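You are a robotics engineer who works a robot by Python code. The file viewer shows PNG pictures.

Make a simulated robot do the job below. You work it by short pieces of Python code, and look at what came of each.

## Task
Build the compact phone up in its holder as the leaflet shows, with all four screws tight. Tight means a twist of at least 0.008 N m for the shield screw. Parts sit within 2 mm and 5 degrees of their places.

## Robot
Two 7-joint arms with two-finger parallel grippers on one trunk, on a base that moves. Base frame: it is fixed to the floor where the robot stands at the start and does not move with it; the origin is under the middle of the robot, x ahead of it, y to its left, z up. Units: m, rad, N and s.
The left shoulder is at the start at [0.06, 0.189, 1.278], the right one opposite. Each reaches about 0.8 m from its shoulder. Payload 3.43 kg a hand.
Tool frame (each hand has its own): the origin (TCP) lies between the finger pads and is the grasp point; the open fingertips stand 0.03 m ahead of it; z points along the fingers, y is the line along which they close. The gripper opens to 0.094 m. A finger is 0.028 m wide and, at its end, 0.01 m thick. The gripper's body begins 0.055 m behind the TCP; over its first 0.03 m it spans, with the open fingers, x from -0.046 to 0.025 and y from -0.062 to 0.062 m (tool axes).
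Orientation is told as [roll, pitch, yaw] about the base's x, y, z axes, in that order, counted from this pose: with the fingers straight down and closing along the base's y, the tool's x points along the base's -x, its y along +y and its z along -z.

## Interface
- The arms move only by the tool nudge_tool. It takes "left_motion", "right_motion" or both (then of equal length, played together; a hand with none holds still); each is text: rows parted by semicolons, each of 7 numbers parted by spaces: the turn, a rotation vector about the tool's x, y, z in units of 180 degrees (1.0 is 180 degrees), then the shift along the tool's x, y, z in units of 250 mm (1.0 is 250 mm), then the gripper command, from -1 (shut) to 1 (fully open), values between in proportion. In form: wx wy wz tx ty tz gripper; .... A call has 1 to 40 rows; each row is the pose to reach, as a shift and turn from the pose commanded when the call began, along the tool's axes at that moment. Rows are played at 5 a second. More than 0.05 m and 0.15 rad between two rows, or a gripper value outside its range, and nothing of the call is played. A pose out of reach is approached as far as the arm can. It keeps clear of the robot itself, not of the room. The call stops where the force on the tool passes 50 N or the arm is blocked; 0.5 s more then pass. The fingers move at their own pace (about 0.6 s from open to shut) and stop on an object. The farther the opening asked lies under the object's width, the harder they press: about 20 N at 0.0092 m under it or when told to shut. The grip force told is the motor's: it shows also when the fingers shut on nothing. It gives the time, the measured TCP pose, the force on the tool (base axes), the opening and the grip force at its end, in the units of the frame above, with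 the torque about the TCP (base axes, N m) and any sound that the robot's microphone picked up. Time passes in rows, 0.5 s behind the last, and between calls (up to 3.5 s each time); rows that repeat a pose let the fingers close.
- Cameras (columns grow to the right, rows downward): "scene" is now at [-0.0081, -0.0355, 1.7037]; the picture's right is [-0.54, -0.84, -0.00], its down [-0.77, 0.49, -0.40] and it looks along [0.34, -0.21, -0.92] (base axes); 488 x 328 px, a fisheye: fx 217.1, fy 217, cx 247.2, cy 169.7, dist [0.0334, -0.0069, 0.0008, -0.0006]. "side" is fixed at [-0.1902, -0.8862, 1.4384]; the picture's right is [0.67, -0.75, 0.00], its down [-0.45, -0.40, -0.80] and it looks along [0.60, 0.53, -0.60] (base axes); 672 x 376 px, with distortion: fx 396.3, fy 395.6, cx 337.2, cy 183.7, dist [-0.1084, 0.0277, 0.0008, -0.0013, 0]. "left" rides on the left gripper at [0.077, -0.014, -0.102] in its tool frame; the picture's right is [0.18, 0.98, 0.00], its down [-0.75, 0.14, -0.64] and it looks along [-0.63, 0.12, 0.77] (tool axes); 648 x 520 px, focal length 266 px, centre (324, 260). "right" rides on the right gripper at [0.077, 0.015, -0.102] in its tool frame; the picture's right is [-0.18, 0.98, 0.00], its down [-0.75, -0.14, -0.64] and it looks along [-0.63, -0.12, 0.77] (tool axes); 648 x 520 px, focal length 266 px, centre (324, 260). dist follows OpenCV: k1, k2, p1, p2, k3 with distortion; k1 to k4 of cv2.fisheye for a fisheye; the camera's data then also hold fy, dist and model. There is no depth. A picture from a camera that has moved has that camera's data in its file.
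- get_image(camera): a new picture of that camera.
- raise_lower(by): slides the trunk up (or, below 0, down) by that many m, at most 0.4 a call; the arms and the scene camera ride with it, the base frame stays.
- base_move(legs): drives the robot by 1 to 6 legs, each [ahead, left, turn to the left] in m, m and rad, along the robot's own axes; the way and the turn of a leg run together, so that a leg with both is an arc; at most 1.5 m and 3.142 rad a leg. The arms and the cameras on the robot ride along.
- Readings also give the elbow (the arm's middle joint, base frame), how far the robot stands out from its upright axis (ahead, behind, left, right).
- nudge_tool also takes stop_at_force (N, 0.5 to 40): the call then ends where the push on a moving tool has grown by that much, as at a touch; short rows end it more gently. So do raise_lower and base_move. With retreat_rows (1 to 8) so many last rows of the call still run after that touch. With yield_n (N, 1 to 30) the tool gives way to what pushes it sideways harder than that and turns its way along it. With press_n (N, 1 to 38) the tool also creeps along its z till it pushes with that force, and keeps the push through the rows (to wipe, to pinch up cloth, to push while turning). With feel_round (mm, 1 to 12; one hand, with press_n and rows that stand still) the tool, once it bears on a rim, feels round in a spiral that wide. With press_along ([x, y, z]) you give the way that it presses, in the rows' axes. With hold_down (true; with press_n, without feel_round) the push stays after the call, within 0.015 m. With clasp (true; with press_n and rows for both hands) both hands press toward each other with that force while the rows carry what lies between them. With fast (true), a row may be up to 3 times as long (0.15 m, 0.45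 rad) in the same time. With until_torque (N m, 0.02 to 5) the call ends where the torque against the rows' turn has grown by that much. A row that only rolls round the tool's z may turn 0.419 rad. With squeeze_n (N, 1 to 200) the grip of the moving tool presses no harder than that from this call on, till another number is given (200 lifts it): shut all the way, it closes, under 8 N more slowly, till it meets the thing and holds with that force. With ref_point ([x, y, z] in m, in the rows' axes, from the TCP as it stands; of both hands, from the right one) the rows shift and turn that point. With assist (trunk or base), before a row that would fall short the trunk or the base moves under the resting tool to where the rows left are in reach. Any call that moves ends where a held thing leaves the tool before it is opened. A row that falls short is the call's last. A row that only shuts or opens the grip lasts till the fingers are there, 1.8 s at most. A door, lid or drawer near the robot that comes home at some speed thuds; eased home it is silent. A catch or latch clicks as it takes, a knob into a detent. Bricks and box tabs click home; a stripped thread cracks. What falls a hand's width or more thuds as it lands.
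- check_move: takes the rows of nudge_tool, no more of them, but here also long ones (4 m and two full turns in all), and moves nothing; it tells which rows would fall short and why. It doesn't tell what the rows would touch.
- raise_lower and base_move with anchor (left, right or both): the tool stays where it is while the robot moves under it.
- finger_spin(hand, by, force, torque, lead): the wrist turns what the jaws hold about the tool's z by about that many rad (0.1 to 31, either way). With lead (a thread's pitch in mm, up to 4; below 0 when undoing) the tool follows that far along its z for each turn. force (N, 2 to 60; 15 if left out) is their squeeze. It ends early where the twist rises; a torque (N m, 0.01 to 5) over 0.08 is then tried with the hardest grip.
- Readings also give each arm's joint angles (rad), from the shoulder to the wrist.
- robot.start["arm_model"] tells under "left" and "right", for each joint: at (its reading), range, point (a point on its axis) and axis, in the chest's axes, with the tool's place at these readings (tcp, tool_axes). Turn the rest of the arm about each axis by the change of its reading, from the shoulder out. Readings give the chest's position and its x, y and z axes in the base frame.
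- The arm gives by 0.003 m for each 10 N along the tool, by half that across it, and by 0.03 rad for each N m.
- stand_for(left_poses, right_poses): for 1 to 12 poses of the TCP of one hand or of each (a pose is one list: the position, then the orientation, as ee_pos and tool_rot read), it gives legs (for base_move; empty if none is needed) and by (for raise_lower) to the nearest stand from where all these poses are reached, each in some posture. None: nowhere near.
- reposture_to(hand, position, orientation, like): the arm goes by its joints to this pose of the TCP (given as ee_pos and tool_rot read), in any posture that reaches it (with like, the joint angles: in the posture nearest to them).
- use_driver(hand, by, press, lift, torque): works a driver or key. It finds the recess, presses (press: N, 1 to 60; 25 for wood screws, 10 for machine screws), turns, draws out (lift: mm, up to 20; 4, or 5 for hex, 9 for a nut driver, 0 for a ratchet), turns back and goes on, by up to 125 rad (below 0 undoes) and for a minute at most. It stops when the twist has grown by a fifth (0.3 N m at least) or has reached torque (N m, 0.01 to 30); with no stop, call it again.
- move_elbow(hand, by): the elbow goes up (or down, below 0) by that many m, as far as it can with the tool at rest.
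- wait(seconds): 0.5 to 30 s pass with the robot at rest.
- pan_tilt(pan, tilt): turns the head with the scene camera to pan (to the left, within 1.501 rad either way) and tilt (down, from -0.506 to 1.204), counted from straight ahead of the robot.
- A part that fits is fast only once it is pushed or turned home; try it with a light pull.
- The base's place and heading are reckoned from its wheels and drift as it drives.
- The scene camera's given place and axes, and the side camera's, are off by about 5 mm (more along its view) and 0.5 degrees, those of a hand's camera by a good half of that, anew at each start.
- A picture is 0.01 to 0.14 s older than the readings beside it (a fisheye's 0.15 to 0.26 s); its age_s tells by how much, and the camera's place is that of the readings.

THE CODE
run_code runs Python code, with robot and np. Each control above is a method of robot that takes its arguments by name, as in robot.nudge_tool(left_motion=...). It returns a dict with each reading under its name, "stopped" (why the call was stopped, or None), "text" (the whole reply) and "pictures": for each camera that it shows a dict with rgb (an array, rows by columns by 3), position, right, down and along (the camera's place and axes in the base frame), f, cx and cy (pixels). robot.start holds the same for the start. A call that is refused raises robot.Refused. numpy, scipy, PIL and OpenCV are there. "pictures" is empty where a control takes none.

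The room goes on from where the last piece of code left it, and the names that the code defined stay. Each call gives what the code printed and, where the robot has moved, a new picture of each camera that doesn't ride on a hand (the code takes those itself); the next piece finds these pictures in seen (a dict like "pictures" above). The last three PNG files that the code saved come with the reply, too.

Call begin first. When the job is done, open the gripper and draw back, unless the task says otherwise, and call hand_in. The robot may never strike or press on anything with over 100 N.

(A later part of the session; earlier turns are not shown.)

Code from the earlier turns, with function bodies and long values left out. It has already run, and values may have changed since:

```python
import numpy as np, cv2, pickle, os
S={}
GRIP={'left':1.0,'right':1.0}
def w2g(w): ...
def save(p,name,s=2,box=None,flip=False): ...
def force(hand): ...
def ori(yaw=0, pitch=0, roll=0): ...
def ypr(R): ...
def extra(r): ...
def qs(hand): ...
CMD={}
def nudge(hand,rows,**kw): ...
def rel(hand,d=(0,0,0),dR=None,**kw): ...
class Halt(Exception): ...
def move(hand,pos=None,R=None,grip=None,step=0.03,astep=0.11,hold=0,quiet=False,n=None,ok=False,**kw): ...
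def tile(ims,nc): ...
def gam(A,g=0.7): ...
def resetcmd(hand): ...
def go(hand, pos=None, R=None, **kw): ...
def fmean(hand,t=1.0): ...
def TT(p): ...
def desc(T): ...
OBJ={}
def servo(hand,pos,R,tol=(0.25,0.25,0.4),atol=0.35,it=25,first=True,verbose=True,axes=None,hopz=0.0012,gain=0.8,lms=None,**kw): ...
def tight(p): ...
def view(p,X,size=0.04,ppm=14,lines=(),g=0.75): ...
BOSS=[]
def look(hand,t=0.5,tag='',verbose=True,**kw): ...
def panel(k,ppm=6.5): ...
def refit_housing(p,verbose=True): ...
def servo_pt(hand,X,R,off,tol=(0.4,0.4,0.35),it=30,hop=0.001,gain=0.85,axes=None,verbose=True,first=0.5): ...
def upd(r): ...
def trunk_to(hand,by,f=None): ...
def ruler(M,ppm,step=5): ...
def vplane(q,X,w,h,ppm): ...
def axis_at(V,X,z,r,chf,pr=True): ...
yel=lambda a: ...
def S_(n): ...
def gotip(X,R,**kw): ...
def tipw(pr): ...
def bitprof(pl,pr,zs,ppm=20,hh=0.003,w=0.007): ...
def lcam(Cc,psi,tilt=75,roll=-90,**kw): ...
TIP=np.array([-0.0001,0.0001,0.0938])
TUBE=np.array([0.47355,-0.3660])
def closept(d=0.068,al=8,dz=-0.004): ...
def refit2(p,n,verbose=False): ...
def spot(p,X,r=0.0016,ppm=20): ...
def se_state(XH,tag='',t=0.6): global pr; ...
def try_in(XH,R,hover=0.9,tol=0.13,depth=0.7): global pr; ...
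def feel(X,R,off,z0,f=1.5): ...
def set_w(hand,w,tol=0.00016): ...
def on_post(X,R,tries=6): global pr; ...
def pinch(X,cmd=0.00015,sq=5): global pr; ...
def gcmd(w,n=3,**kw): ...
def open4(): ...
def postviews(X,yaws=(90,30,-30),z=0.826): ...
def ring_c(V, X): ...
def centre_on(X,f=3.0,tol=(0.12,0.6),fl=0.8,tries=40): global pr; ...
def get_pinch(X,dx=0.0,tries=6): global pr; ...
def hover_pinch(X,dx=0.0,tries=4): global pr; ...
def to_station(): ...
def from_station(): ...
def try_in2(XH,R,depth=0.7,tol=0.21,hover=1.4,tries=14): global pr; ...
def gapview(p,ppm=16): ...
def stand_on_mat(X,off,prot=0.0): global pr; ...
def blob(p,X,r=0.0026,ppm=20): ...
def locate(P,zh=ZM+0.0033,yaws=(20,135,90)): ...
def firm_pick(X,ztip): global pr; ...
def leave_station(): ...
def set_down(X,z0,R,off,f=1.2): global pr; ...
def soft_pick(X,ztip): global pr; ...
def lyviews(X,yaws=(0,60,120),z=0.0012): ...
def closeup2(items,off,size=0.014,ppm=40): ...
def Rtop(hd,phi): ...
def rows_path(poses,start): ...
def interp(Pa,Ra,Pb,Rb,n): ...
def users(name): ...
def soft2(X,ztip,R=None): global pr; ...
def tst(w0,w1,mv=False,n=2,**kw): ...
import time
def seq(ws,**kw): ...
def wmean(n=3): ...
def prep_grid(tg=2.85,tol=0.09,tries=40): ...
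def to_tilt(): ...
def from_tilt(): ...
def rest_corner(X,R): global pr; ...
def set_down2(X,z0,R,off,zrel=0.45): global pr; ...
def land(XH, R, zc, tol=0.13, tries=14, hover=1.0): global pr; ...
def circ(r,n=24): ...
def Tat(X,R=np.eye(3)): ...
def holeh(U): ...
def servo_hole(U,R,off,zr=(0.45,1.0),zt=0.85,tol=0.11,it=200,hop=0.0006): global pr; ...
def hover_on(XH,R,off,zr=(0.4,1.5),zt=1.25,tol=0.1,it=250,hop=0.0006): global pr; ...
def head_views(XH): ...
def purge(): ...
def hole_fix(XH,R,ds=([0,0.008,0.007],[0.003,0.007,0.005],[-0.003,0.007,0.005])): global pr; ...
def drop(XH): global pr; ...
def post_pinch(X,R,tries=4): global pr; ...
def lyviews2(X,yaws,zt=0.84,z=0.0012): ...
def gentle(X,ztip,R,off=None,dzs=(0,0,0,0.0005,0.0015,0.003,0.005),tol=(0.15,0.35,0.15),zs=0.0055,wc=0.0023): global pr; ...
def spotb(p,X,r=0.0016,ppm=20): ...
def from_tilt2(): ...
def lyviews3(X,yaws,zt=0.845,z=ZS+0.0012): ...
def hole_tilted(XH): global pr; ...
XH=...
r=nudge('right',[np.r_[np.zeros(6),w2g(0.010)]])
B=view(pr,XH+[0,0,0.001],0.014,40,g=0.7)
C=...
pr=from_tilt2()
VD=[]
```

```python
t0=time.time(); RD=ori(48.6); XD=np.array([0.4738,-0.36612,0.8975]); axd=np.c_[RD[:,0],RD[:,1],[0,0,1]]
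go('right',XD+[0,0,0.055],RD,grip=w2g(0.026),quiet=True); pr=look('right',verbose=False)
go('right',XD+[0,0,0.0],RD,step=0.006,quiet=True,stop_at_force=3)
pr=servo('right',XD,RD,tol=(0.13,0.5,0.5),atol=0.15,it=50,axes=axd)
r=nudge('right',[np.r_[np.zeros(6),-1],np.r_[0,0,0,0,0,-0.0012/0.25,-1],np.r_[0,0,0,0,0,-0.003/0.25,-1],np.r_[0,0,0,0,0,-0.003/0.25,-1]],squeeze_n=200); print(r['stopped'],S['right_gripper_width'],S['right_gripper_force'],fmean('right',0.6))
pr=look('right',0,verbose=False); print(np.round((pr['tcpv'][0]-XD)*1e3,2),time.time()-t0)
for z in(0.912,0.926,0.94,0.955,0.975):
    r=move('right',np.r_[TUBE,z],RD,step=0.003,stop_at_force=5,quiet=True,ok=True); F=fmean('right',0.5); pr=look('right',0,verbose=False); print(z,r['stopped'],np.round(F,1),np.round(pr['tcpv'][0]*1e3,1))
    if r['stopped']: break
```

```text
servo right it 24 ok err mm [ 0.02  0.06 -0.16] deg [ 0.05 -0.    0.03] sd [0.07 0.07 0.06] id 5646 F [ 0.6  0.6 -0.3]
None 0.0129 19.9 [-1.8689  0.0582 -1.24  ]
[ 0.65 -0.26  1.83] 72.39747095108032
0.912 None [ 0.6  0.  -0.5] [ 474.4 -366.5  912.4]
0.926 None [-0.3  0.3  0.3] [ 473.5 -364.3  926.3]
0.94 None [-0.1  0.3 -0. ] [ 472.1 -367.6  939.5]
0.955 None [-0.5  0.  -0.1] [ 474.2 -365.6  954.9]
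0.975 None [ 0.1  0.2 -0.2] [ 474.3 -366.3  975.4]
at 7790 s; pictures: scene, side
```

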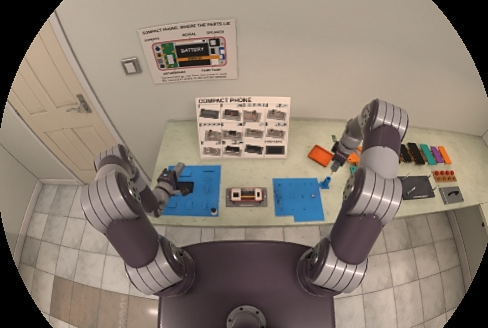

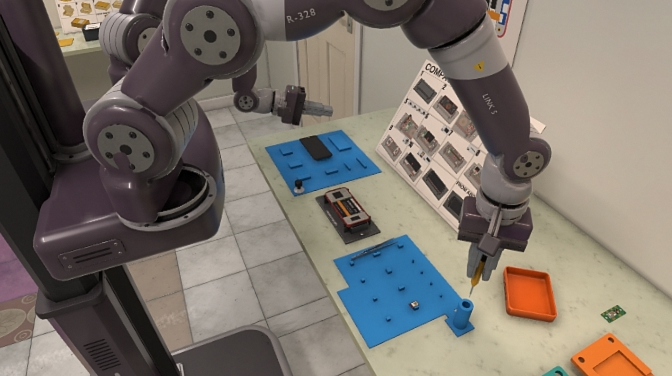

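```python
t0=time.time(); TIP=np.array([0,0,0.0942])
go('right',(0.46,-0.30,1.005),ori(53),step=0.015,quiet=True)
lcam((0.38,-0.02,0.98),-30,step=0.03); lcam((0.40,-0.12,0.925),-40,tilt=80,step=0.02); pl=lcam((0.405,-0.15,0.90),-45,tilt=80,step=0.01)
XCU,hd=closept(d=0.075,al=5,dz=-0.004); M=[];b=[];ims=[];Z=[]
for i,yw in enumerate((53,143,98,8,-37,-82,-127)):
    if i==0: gotip(XCU+[0,-0.04,0],ori(yw),step=0.02,quiet=True); gotip(XCU,ori(yw),step=0.005,stop_at_force=3,quiet=True)
    else: gotip(XCU,ori(yw),quiet=True,stop_at_force=4)
    pr=look('right',verbose=False); pl=look('left',0,verbose=False)
    o,w,ex=bitprof(pl,pr,0.0895); o2,w2,_=bitprof(pl,pr,0.078); M.append(np.r_[ex[:2],1]); b.append((o,o2)); print(yw,round(o,2),round(w,2),round(o2,2),round(w2,2),np.round(pr['sd']*1e3,2))
    ims.append(ruler(gam(vplane(pl,tipw(pr),0.008,0.012,30)[0],0.6),30,1))
M=np.array(M); b=np.array(b); s=np.linalg.lstsq(M,b,rcond=None)[0]; print(np.round(s,2),np.round(M@s-b,2).T,time.time()-t0)
save(tile(ims,7),'c',1)
```

```text
localize: weak fix [0.35 0.18 0.33]
  localize: weak fix [0.35 0.18 0.32]
53 -0.11 0.97 -0.07 2.97 [0.16 0.15 0.11]
143 0.56 0.97 0.58 2.97 [0.14 0.14 0.11]
  localize: weak fix [0.34 0.18 0.32]
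98 0.16 1.35 0.19 3.03 [0.14 0.15 0.21]
  localize: weak fix [0.36 0.18 0.33]
8 -0.08 1.35 -0.05 3.02 [0.15 0.16 0.15]
  localize: weak fix [0.36 0.18 0.33]
-37 0.15 0.95 0.16 2.97 [0.17 0.16 0.18]
  localize: weak fix [0.33 0.18 0.3 ]
-82 0.36 1.34 0.38 3.03 [0.16 0.14 0.17]
  localize: weak fix [0.34 0.18 0.31]
-127 0.66 1.0 0.65 2.98 [0.15 0.16 0.2 ]
[[-0.38 -0.36]
 [ 0.19  0.19]
 [ 0.3   0.32]] [[ 0.04 -0.06  0.03 -0.03 -0.05  0.05  0.01]
 [ 0.05 -0.06  0.03 -0.02 -0.05  0.04  0.02]] 75.612802028656
at 7822 s; pictures: scene, side, c.png
```

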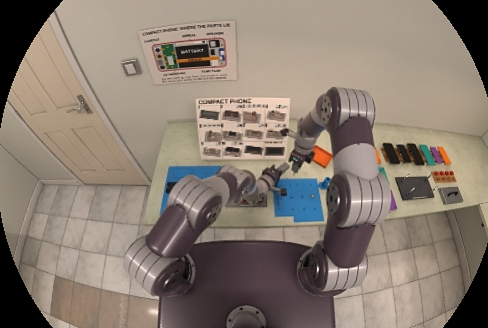

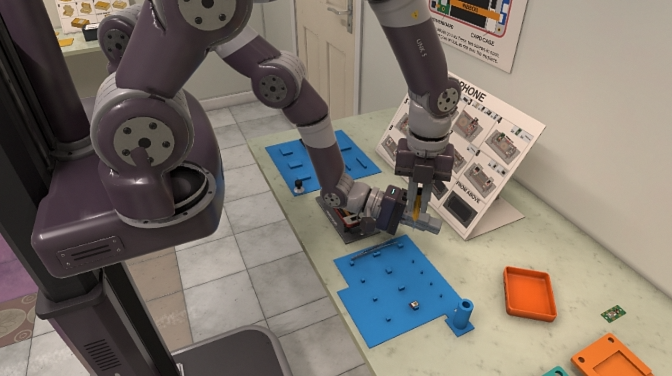

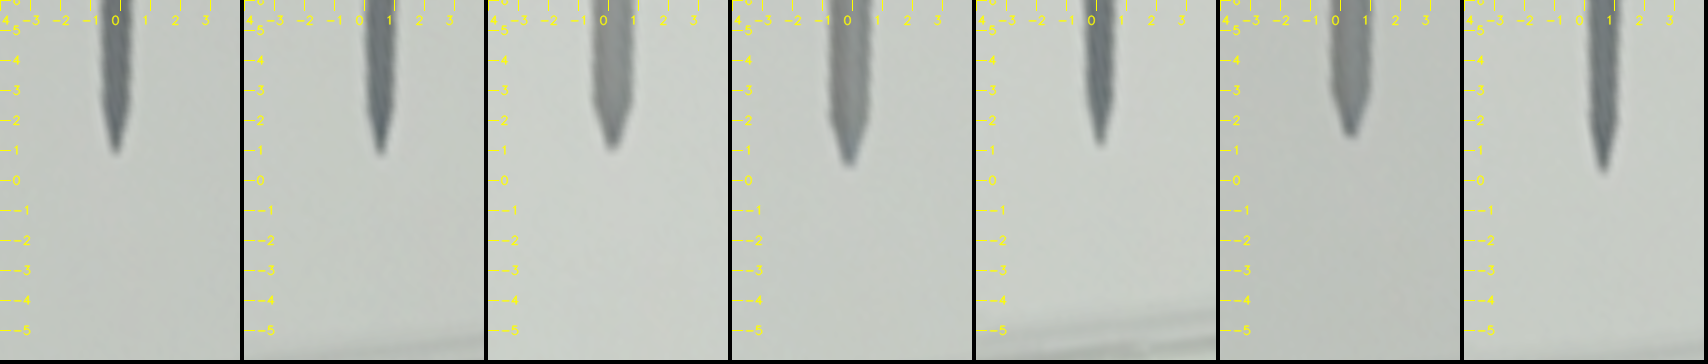

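```python
TIP=np.array([-0.00038,0.00019,0.09335])
gotip(tipw(pr)+[0,-0.07,0],ori(-60),step=0.015,quiet=True); go('right',None,ori(0),quiet=True)
lcam((0.39,-0.08,0.96),-40,tilt=80,step=0.02); lcam((0.36,0.12,0.97),-50,tilt=80,step=0.03)
pl=lcam((0.362,0.112,0.91),-62,tilt=80,step=0.01); print(qs('left'),np.round(pl['sd']*1e3,2))
gotip((0.42,-0.12,0.88),ori(0),step=0.02,quiet=True); pr=look('right',verbose=False)
gotip((0.397,0.02,0.86),ori(0),step=0.015,quiet=True,stop_at_force=4); pr=look('right'); refit_housing(pr,False); print(desc(OBJ['housing']['T']),OBJ['housing']['n'])
UB=[np.array([0.02135,0.03641,0.00555]),np.r_[BOSS[1],5.55]/1e3,np.array([0.01538,-0.06025,0.00555]),np.array([-0.02209,-0.05695,0.00555])]
pl=look('left',0,verbose=False)
def hv(p,k,h=0.0023,size=0.012,ppm=32):
    Xn=holeh(UB[k]); return view(p,Xn+[0,0,0.001],size,ppm,lines=[(Tat(Xn+[0,0,h]),circ(0.00155),(0,255,255))],g=0.7)
save(tile([hv(p_,k) for p_ in(pl,pr) for k in range(4)],4),'b',1); save(np.hstack([pl['rgb'],pr['rgb']]),'c',1)
```

```text
[ 0.155  1.182  0.883  1.002 -1.246 -1.37   1.642] [0.07 0.06 0.09]
  loc right 5674 n 81 med 0.09 d [ 0.31 -0.19 -0.05 -0.35 -0.07  0.55] sd [0.1  0.1  0.08] tcp [396.31  17.46 952.05] [0.07 0.27 0.09]
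xyz [418.79  -1.06 825.8 ] rx 0.00 ry 0.00 yaw 0.01 12
at 7844 s; pictures: scene, side, b.png, c.png
```

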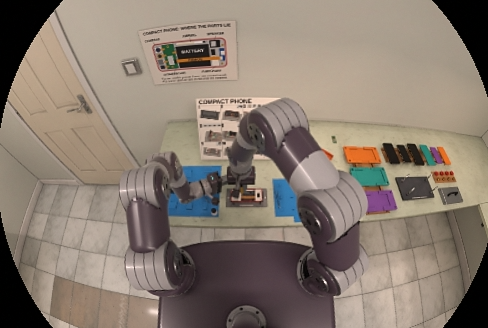

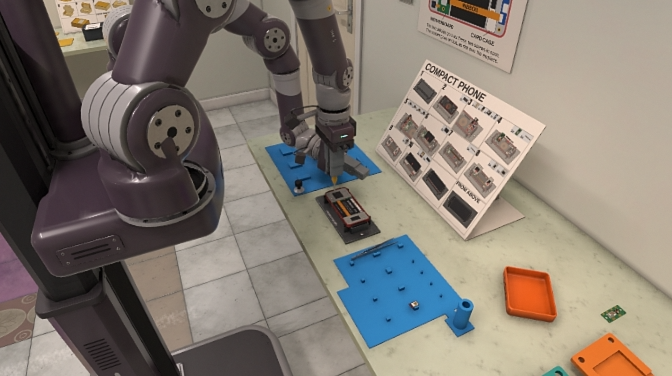

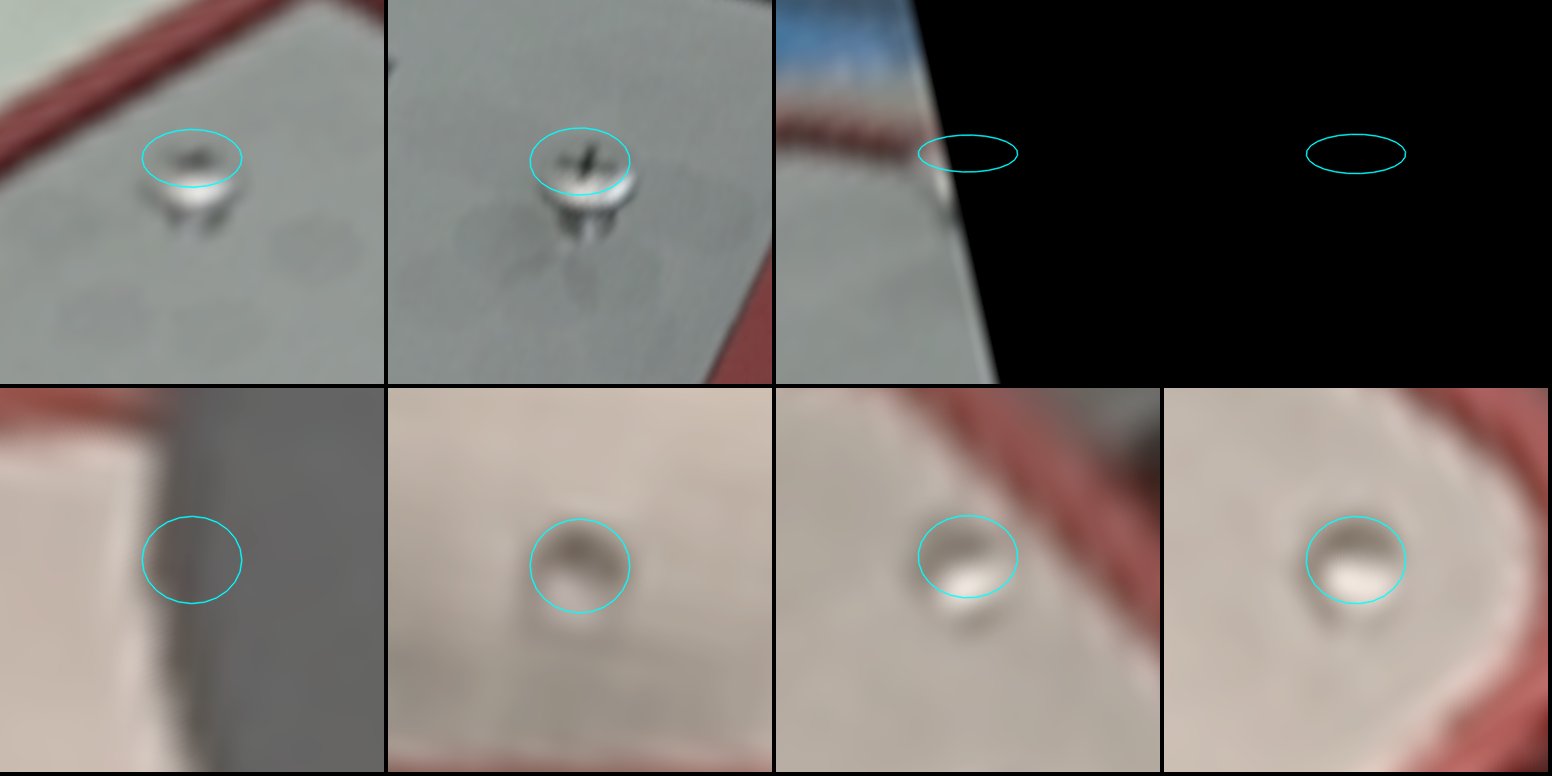

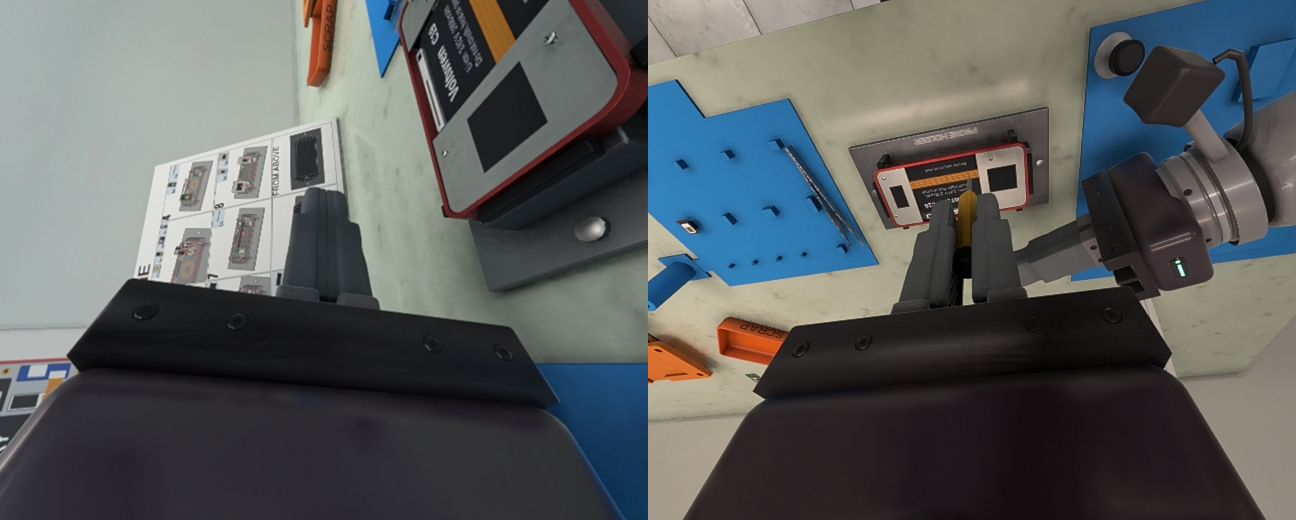

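```python
def over(k,yw=0,h=0.0064):
    global pr
    R=ori(yw); Xn=holeh(UB[k]); gotip(Xn+[0,0,h+0.004],R,step=0.008,quiet=True); pr=look('right',verbose=False); refit_housing(pr,False); Xn=holeh(UB[k])
    pr=servo('right',Xn+[0,0,h]-R@TIP,R,tol=(0.4,0.4,0.6),atol=0.2,it=25); return Xn
def lv(k,h=0.0019,size=0.014,ppm=36):
    global pl
    pl=look('left',0,verbose=False); Xn=holeh(UB[k]); return view(pl,Xn+[0,0,0.002],size,ppm,lines=[(Tat(Xn),circ(0.0016),(0,255,255))],g=0.7)
def drive(by,press=4,lift=3,torque=0.01):
    global pr
    kw=dict(hand='right',by=float(by),press=float(press),lift=float(lift))
    if torque: kw['torque']=float(torque)
    t_=S['time']; r=robot.use_driver(**kw); upd(r); resetcmd('right')
    skip=('left','right_ee','right_tool','right_joint','right_elbow','chest','trunk','stands','robot x','head pan')
    print('\n'.join(l for l in r['text'].split('\n') if not l.startswith(skip))[:1500]); print('dt',round(S['time']-t_,1),'q7',qs('right')[6]); return r
Xn=over(1); A=lv(1); t0=time.time()
r=drive(4.0); print(time.time()-t0)
pr=look('right',verbose=False); print('tip',np.round((tipw(pr)-Xn)*1e3,2),ypr(pr['tcpv'][1]))
save(np.hstack([A,lv(1)]),'b',1)
```

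```text
servo right it 4 ok err mm [ 0.   -0.27  0.39] deg [-0.19 -0.06  0.04] sd [0.09 0.08 0.08] id 5681 F [-0.1  0.2  0.8]
  >> turned: 0.0
  >> stopped: the twist has grown
time: 7901.1
right_force: [0.0, -0.1, 0.0]
right_wrist_torque: [0.0, 0.0, 0.0]
right_gripper_width: 0.0129
right_gripper_force: 20.5
turned: 0.0
stopped: the twist has grown
dt 51.7 q7 0.478
171.12855005264282
tip [-0.39 -2.09 -0.49] [ 7.34  0.41 -0.33]
at 7902 s; pictures: scene, side, b.png
```

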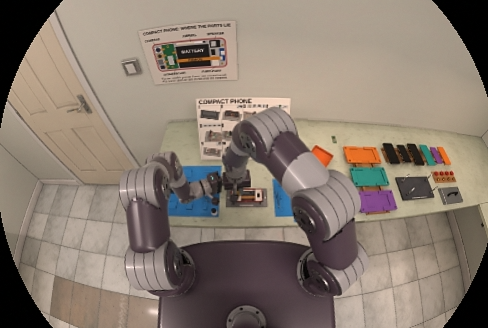

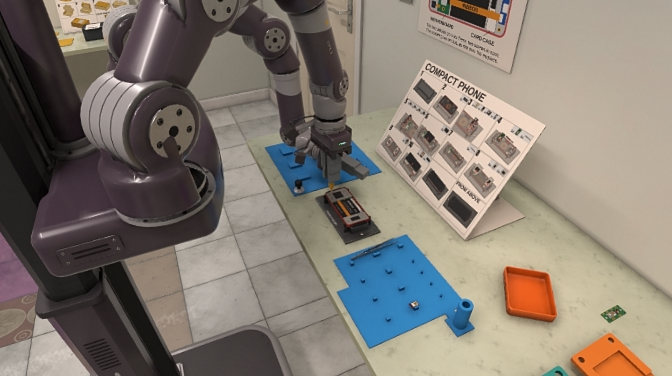

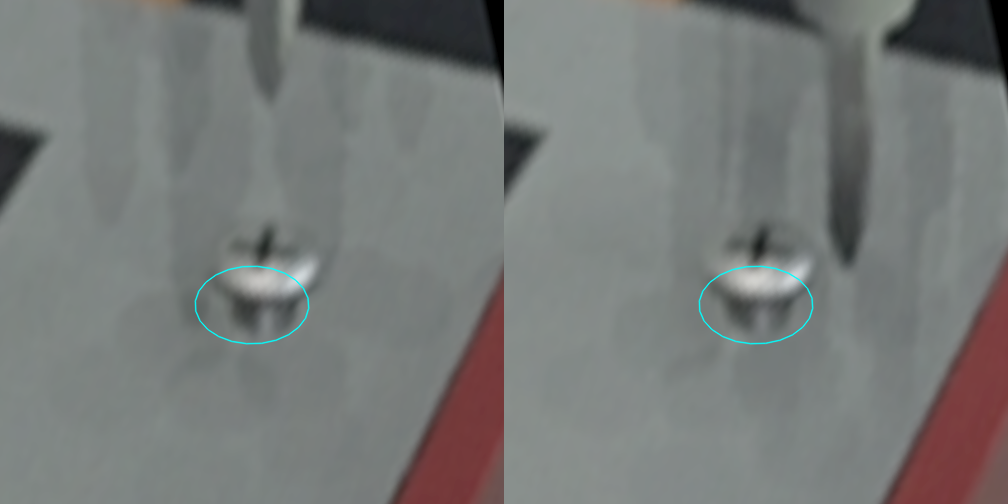

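```python
rel('right',[0,0,0.003],quiet=True,step=0.001); rel('right',[0,0,0.004],quiet=True,step=0.002); pr=look('right',verbose=False)
def tipcal(X,yaws=(0,90,-90,45)):
    global pr,pl
    M=[];b=[];ims=[]
    for yw in yaws:
        gotip(X,ori(yw),quiet=True,step=0.004); pr=look('right',verbose=False); pl=look('left',0,verbose=False)
        T=TT(pr); Xc=(T@np.r_[TIP[:2],TIP[2]-0.004,1])[:3]; A,ex=vplane(pl,Xc,0.009,0.002,20); a=A.astype(float).mean(0)[:,1]
        bg=np.linspace(a[:14].mean(),a[-14:].mean(),len(a)); d=np.abs(bg-a); d=np.clip(d-0.35*d.max(),0,None); o=((d*np.arange(len(a))).sum()/d.sum()-(len(a)-1)/2)/20
        M.append(np.r_[(T[:3,:3].T@ex)[:2],1]); b.append(o); ims.append(ruler(gam(vplane(pl,tipw(pr),0.010,0.014,30)[0],0.7),30,1))
    M=np.array(M); b=np.array(b); s=np.linalg.lstsq(M,b,rcond=None)[0]; print('tip shift',np.round(s,2),'res',np.round(M@s-b,2),np.round(b,2)); save(tile(ims,5),'c',1); return s
XCAL=np.array([0.418,0.03,0.872])
s=tipcal(XCAL)
```

```text
tip shift [1.32 0.   0.16] res [ 0.    0.   -0.   -0.01] [ 1.28  0.83 -0.52  1.45]
at 7923 s; pictures: scene, side, c.png
```

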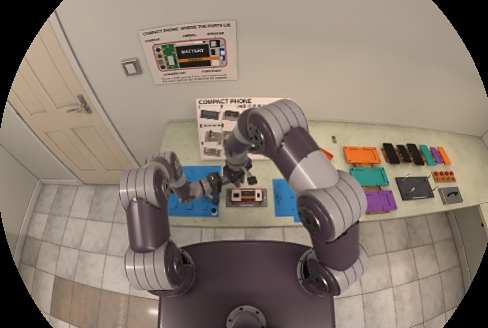

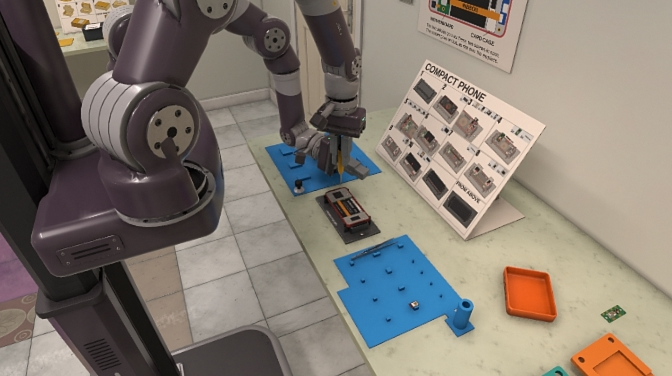

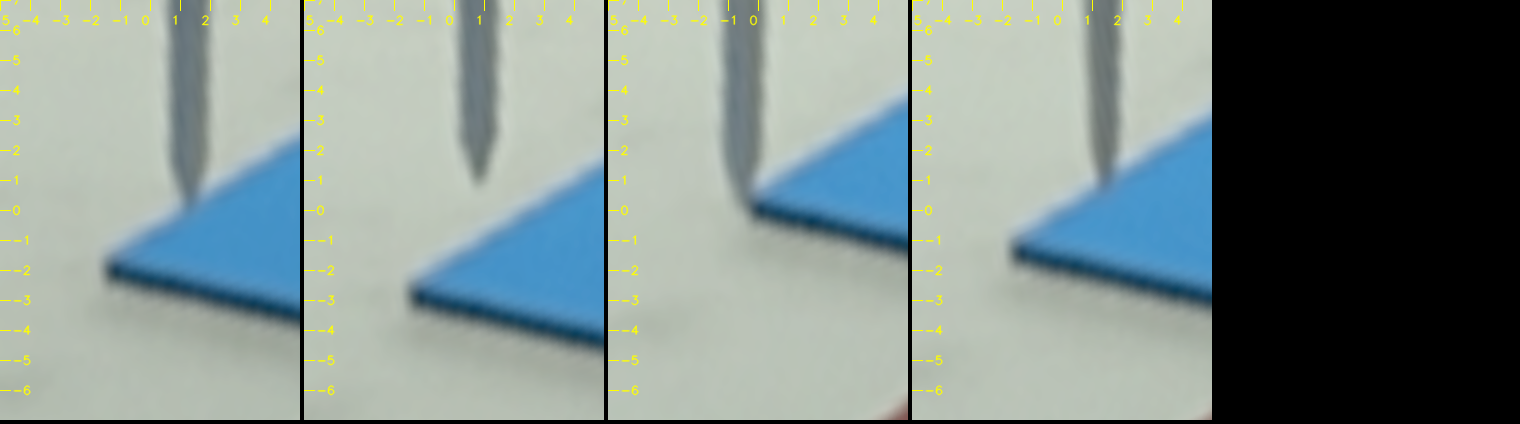

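```python
TIP=np.array([0.0010,0.00019,0.0929]); t0=time.time()
def startyaw(q7=-2.85):
    q=qs('right'); y=ypr(CMD['right'][1])[0]; return y+np.degrees(q[6]-q7)
def turn_to(yw,X=None):
    # go to yaw yw (may be beyond 180) about the tip, in parts
    while True:
        q=qs('right'); y0=np.degrees(-q[0]-q[6]); d=yw-y0
        Xt=(CMD['right'][0]+CMD['right'][1]@TIP) if X is None else X
        if abs(d)<=140: gotip(Xt,ori(yw),quiet=True,astep=0.14,step=0.006); return
        gotip(Xt,ori(y0+np.sign(d)*130),quiet=True,astep=0.14,step=0.006)
Xn=holeh(UB[1]); gotip(Xn+[0.008,0,0.012],ori(90),quiet=True,step=0.008); q=qs('right'); YS=np.degrees(2.85-q[0]); print('start yaw',YS)
turn_to(YS); pr=look('right'); refit_housing(pr,False); print(qs('right'),desc(OBJ['housing']['T']),OBJ['housing']['n'])
Xn=holeh(UB[1]); RS=ori(YS); Xt=Xn+[0.008,0,0]
pr=servo('right',Xt+[0,0,0.002]-RS@TIP,RS,tol=(0.8,0.8,0.5),atol=0.25,step=0.003)
for k in range(6):
    z=(tipw(pr)-Xt)[2]*1e3; trunk_to('right',-(max(z-0.3,0.45))/1e3); F=fmean('right',0.8); pr=look('right',0,verbose=False); print(np.round((tipw(pr)-Xt)*1e3,2),np.round(F,2))
    if F[2]>1: break
dzc=(tipw(pr)-Xt)[2]; trunk_to('right',0.004); pr=look('right',0,verbose=False); print(dzc,time.time()-t0)
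```

```text
start yaw 196.29534061182005
  loc right 5694 n 76 med 0.08 d [-0.58  0.02 -0.14  0.04 -0.22 -0.43] sd [0.1  0.09 0.06] tcp [404.4   35.35 936.93] [-163.71   -0.24   -0.05]
[-0.574  0.677  0.557  1.463  0.     0.44  -2.854] xyz [418.73  -1.1  825.8 ] rx 0.00 ry 0.00 yaw -0.05 24
  servo right it 1 ok err mm [0.28 0.43 0.16] deg [-0.02 -0.03  0.02] sd [0.09 0.09 0.06] id 5696 F [ 0.2 -0.5  0.2]
[0.26 0.83 0.02] [ 0.19 -0.11 -0.09]
[0.25 0.79 0.03] [-0.02 -0.04 -0.36]
[ 0.3   0.78 -0.06] [0.05 0.1  2.31]
-5.828616036596124e-05 47.439762115478516
at 7936 s; pictures: scene, side
```

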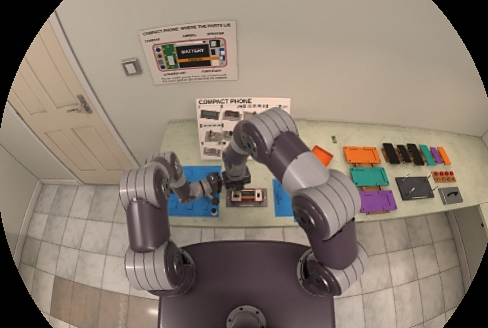

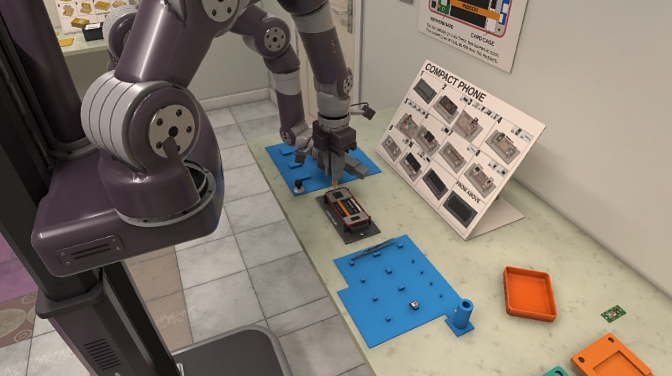

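```python
def enter(k,htop,R=None,tol=0.24,refit=True):
    global pr,Xn
    R=RS if R is None else R
    pr=look('right',0,verbose=False)
    if refit: refit_housing(pr,False)
    Xn=holeh(UB[k]); X=Xn+[0,0,(htop+1.4)/1e3]
    if np.hypot(*(tipw(pr)-X)[:2])>0.002: gotip(X+[0,0,0.001],R,quiet=True,step=0.003)
    pr=servo_pt('right',X,R,TIP,tol=(tol,tol,0.7),it=50,hop=0.0007,first=0,gain=0.7)
    for j in range(5):
        z=(tipw(pr)-Xn)[2]*1e3; trunk_to('right',-min(max(z-(htop-0.8)+0.35,0.45),2.8)/1e3); F=fmean('right',0.6); pr=look('right',0,verbose=False); e=(tipw(pr)-Xn)*1e3
        print('   down',np.round(e,2),np.round(F,2))
        if F[2]>0.8 or e[2]<htop-1.5: break
    return e,F
t0=time.time(); e,F=enter(1,2.25); print(time.time()-t0); save(lv(1),'b',1)
```

```text
servo_pt it 2 ok err [-0.22 -0.14  0.08] F [ 0.1  1.1 -1. ]
   down [ 0.41 -0.34  1.31] [-0.51  0.19  2.23]
17.94442105293274
at 7939 s; pictures: scene, side, b.png
```

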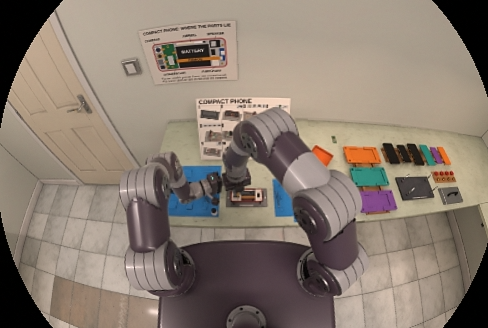

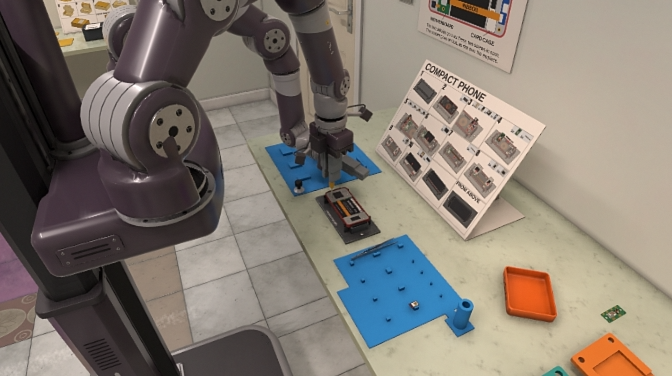

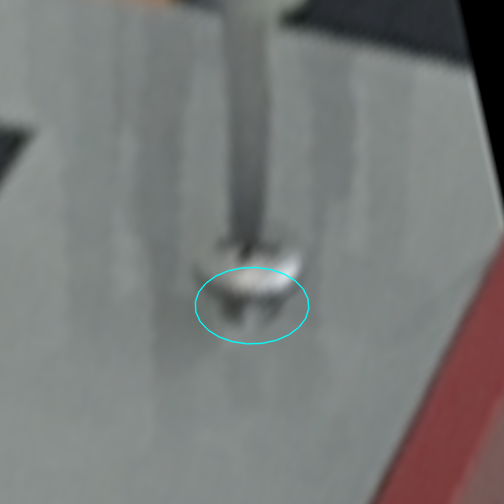

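```python
def stroke(a,press=6,step=0.15,ut=0.02,ref=True):
    global pr
    n=int(np.ceil(abs(a)/step-1e-6)); rows=[np.r_[0,0,a*i/n/np.pi,0,0,0,GRIP['right']] for i in range(1,n+1)]
    kw=dict(press_n=press)
    if ut: kw['until_torque']=ut
    if ref: kw['ref_point']=[float(v) for v in TIP]
    q0=qs('right')[6]; t_=time.time(); r=nudge('right',rows,**kw); F=force('right'); dq=qs('right')[6]-q0
    pr=look('right',0,verbose=False); e=(tipw(pr)-Xn)*1e3
    print('   stroke',round(dq,2),'tip',np.round(e,2),'F',np.round(F,1),'T',S['right_wrist_torque'],'stop',r['stopped'],[x for x in extra(r)],'%.0fs'%(time.time()-t_)); return r,dq,e
A=lv(1); r,dq,e=stroke(2.85); save(np.hstack([A,lv(1)]),'b',1)
```

```text
stroke 2.84 tip [-0.22 -0.71  1.19] F [-0.8  0.1  7.9] T [-0.02, 0.1, -0.05] stop None [] 24s
at 7943 s; pictures: scene, side, b.png
```

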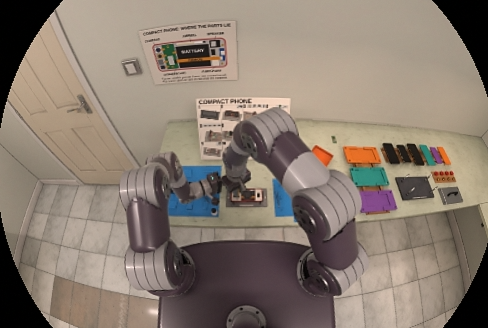

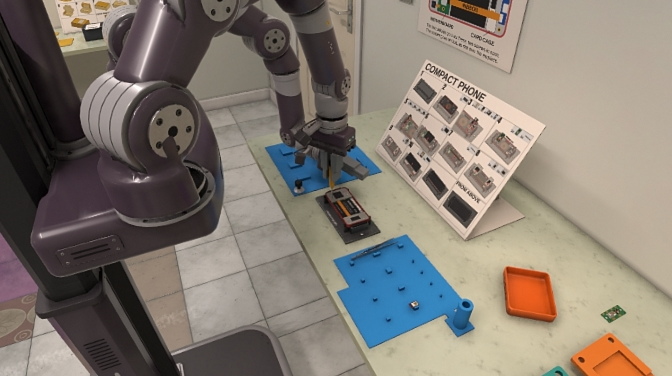

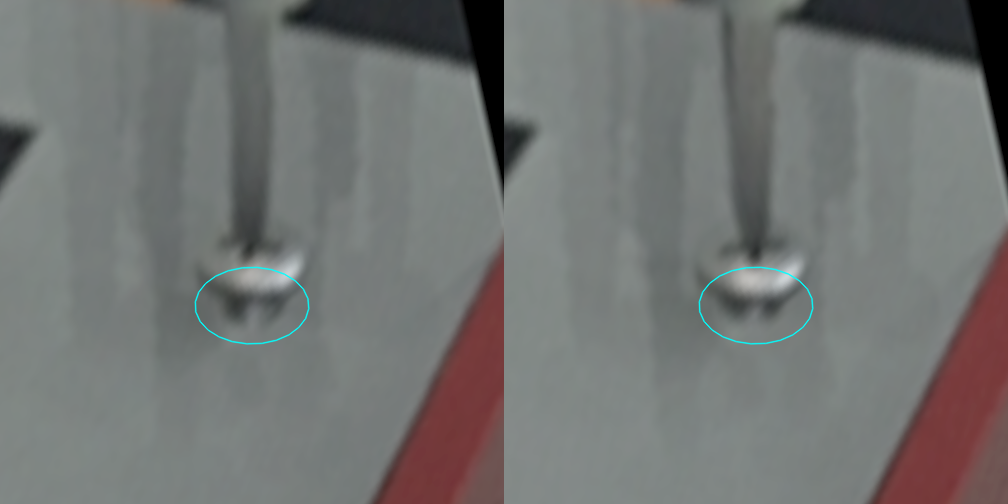

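```python
import datetime
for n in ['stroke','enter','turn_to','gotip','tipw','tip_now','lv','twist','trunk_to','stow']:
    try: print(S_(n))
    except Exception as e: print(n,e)
```

```text
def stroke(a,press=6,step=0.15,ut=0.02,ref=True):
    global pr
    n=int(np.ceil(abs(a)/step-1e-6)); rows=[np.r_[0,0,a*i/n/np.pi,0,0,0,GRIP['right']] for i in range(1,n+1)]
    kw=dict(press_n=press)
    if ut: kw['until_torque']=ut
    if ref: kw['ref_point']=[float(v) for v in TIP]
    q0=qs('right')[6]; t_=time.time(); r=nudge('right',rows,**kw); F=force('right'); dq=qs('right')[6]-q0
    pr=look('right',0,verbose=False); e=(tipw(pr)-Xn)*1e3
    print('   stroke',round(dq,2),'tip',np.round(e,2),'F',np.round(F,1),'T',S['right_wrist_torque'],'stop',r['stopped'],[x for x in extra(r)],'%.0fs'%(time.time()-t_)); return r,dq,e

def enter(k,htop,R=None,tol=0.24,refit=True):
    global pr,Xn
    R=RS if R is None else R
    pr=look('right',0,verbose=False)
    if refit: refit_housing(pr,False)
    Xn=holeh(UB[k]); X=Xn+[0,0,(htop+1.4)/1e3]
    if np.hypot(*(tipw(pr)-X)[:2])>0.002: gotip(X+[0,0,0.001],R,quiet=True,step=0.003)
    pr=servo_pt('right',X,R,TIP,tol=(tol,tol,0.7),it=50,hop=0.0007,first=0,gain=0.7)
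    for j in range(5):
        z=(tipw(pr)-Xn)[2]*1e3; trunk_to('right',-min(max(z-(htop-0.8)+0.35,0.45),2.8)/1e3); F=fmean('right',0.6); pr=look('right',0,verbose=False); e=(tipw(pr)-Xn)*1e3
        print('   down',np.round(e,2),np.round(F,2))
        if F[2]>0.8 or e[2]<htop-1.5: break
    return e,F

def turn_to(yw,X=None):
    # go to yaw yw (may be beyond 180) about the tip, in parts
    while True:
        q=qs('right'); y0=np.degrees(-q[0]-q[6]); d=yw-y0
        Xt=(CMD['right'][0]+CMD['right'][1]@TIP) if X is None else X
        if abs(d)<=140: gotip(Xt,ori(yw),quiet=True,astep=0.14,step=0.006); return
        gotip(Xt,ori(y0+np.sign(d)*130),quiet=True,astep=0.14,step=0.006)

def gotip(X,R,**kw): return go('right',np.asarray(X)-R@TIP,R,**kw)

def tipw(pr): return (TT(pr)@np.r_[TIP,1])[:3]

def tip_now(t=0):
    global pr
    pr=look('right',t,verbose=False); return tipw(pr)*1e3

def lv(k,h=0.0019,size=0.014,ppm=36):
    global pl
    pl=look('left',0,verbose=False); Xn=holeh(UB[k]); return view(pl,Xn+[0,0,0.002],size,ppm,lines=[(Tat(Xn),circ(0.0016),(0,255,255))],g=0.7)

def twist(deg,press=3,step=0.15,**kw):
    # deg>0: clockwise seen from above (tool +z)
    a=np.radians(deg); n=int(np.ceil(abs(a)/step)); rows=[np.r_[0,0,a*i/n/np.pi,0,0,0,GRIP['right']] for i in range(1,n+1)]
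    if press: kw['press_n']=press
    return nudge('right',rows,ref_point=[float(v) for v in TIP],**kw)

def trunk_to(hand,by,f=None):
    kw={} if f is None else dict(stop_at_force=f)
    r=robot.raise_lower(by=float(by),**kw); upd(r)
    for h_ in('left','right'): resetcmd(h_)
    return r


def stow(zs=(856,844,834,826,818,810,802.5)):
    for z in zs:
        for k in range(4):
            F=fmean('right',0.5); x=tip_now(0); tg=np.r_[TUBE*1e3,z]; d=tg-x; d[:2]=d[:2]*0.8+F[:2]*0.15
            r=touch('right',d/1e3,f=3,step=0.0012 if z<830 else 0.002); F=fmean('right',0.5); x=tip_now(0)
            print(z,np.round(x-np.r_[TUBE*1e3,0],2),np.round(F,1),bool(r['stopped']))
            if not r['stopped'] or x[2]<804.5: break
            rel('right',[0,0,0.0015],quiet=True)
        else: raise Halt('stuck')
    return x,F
at 7943 s; pictures: none, as the robot has not moved
```

```python
print(qs('right'), force('right'))
a=lv(1)
r,dq,e=stroke(2.85)
b=lv(1)
save(tile([a,b]),'c',1)
```

```text
[-0.579  0.7    0.567  1.456  0.01   0.421 -0.01 ] [-0.8015  0.087   7.9   ]
   stroke 2.86 tip [ 0.14 -0.71  0.95] F [-0.1  0.6  7.2] T [0.04, 0.11, 0.03] stop None [] 23s
Traceback (most recent call last):
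  File "code508", line 5, in <module>
    save(tile([a,b]),'c',1)
         ~~~~^^^^^^^
TypeError: tile() missing 1 required positional argument: 'nc'
at 7948 s; pictures: scene, side
```

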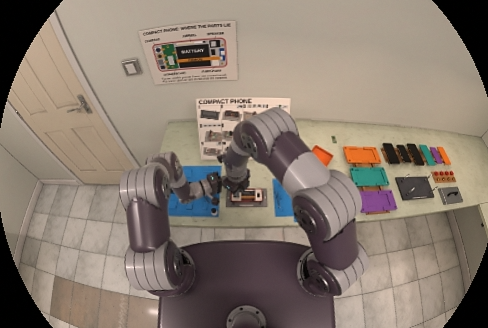

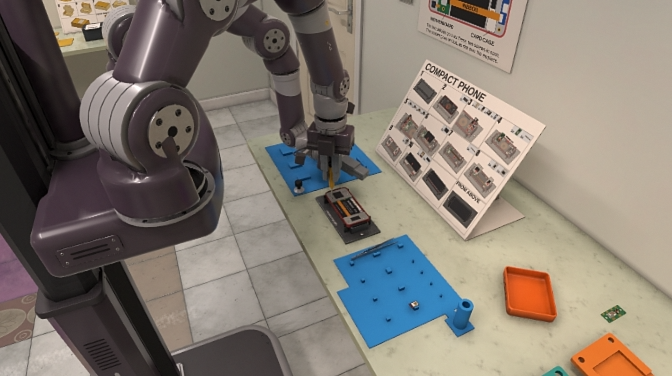

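```python
save(tile([a,b],2),'c',1)
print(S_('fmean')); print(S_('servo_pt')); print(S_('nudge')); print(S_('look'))
```

```text
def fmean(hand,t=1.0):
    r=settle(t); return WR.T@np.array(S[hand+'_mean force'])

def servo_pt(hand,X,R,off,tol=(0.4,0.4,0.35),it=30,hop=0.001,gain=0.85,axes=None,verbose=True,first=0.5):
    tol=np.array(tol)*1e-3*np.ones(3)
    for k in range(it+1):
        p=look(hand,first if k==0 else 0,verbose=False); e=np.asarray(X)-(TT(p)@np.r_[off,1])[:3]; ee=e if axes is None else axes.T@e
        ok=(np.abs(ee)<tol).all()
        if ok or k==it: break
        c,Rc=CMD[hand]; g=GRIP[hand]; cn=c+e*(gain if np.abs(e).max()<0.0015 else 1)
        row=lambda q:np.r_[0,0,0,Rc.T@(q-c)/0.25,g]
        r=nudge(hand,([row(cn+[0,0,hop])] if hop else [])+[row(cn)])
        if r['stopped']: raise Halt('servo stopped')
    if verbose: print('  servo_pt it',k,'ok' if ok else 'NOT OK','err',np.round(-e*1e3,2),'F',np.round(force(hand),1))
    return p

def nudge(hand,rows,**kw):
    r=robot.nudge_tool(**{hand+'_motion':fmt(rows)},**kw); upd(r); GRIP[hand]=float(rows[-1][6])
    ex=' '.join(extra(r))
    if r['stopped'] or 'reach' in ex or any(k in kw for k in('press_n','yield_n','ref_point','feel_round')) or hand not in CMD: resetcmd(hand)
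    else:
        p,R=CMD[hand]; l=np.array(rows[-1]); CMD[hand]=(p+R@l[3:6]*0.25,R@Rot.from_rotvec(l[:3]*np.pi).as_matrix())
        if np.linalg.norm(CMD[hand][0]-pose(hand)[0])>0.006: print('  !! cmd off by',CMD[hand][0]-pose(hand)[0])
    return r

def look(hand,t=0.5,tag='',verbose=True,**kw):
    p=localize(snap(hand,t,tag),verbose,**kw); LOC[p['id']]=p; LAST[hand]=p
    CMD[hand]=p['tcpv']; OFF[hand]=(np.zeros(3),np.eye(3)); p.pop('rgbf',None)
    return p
at 7948 s; pictures: c.png
```

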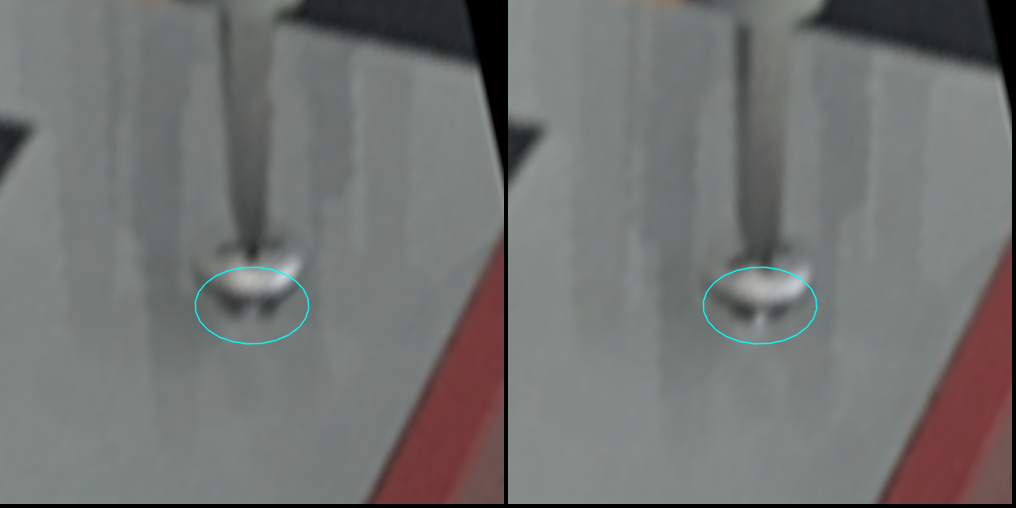

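```python
t_=time.time(); r=robot.wait(seconds=0.5); print(time.time()-t_); print(r['text'])
t_=time.time(); r=robot.check_move(right_motion='0 0 0 0 0 0 -1'); print(time.time()-t_); print(r.keys()); print(r['text'])
t_=time.time(); r=robot.get_image(camera='right'); print(time.time()-t_); print(r.keys()); print(r['text'])
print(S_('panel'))
save(tile([panel(8),panel(9)],2),'c',1)
```

```text
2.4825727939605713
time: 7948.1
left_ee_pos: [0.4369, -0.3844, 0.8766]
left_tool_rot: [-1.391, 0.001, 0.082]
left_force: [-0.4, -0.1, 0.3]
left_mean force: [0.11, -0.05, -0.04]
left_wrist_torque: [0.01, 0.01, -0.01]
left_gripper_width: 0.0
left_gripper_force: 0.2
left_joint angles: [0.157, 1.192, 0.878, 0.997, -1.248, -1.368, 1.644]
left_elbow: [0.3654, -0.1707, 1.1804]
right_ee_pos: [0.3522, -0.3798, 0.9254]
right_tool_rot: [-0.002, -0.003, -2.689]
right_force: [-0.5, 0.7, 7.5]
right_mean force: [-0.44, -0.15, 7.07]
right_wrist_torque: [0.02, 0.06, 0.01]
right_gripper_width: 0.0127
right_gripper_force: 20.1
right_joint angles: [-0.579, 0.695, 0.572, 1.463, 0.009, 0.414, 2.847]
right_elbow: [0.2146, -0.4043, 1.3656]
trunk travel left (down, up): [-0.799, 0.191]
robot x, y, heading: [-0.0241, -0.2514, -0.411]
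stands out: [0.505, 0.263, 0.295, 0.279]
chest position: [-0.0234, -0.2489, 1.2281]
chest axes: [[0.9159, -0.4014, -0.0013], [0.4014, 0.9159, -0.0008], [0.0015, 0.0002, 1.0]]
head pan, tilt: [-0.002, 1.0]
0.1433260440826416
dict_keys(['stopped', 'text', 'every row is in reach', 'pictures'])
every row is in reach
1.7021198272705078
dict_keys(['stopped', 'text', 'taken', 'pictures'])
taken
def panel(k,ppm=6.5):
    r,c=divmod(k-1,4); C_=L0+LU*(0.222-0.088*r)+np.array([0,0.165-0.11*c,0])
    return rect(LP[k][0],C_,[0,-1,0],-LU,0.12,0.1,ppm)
at 7948 s; pictures: scene, side, c.png
```

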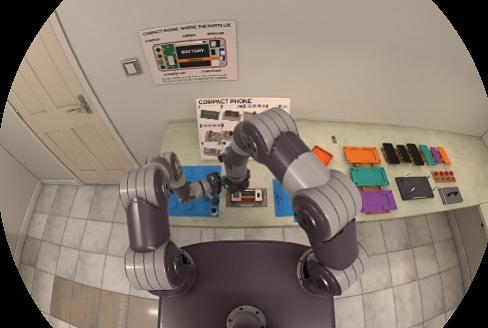

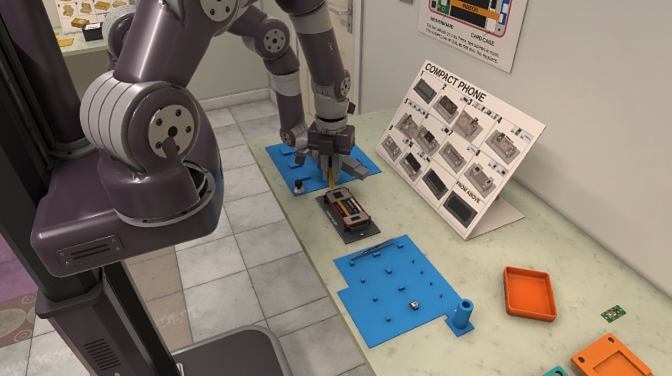

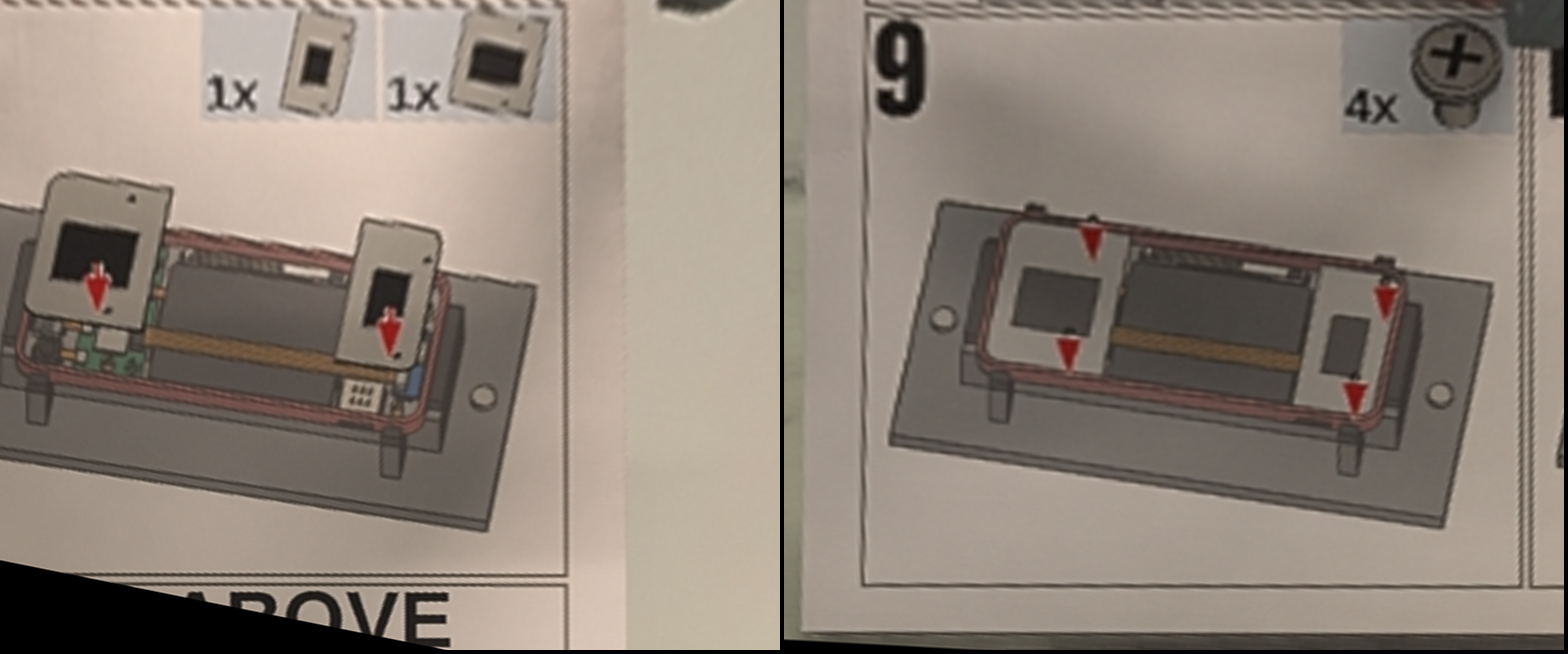

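```python
def liftout(h=3.0):
    global pr
    for j in range(4):
        pr=look('right',0,verbose=False); z=(tipw(pr)-Xn)[2]*1e3
        if z>h: return z
        r=trunk_to('right',(h-z+0.6)/1e3+max(force('right')[2],0)*0.0002)
    raise Halt('lift failed')
print(liftout(3.4), force('right'))
for f in [lambda:robot.raise_lower(by=0.0),lambda:robot.pan_tilt(pan=0.0,tilt=1.0),lambda:robot.wait(seconds=0.5)]:
    for i in range(2):
        t_=time.time()
        try: r=f(); print(round(time.time()-t_,2),r['time'],r['right_wrist_torque'])
        except Exception as ex: print(ex)
t_=time.time()
turn_to(YS); print(qs('right'),time.time()-t_)
e,F=enter(1,1.75); print(time.time()-t_)
save(lv(1),'c',1)
```

```text
3.9519789205157974 [ 0.3549 -0.0635 -0.5   ]
0.7 7950.4 [0.03, -0.02, -0.02]
0.6 7950.9 [0.01, 0.01, 0.01]
1.04 7951.9 [0.01, -0.02, -0.02]
1.3 7952.9 [0.01, -0.05, -0.04]
0.61 7953.5 [0.02, -0.01, 0.02]
0.8 7954.0 [0.05, -0.01, 0.04]
[-0.583  0.686  0.572  1.471  0.003  0.408 -2.852] 14.467162370681763
  servo_pt it 32 ok err [-0.13  0.22  0.2 ] F [ 1.4  0.2 -0.5]
   down [-0.43 -0.09  0.73] [-0.11 -0.1   1.4 ]
116.27385950088501
at 7985 s; pictures: scene, side, c.png
```

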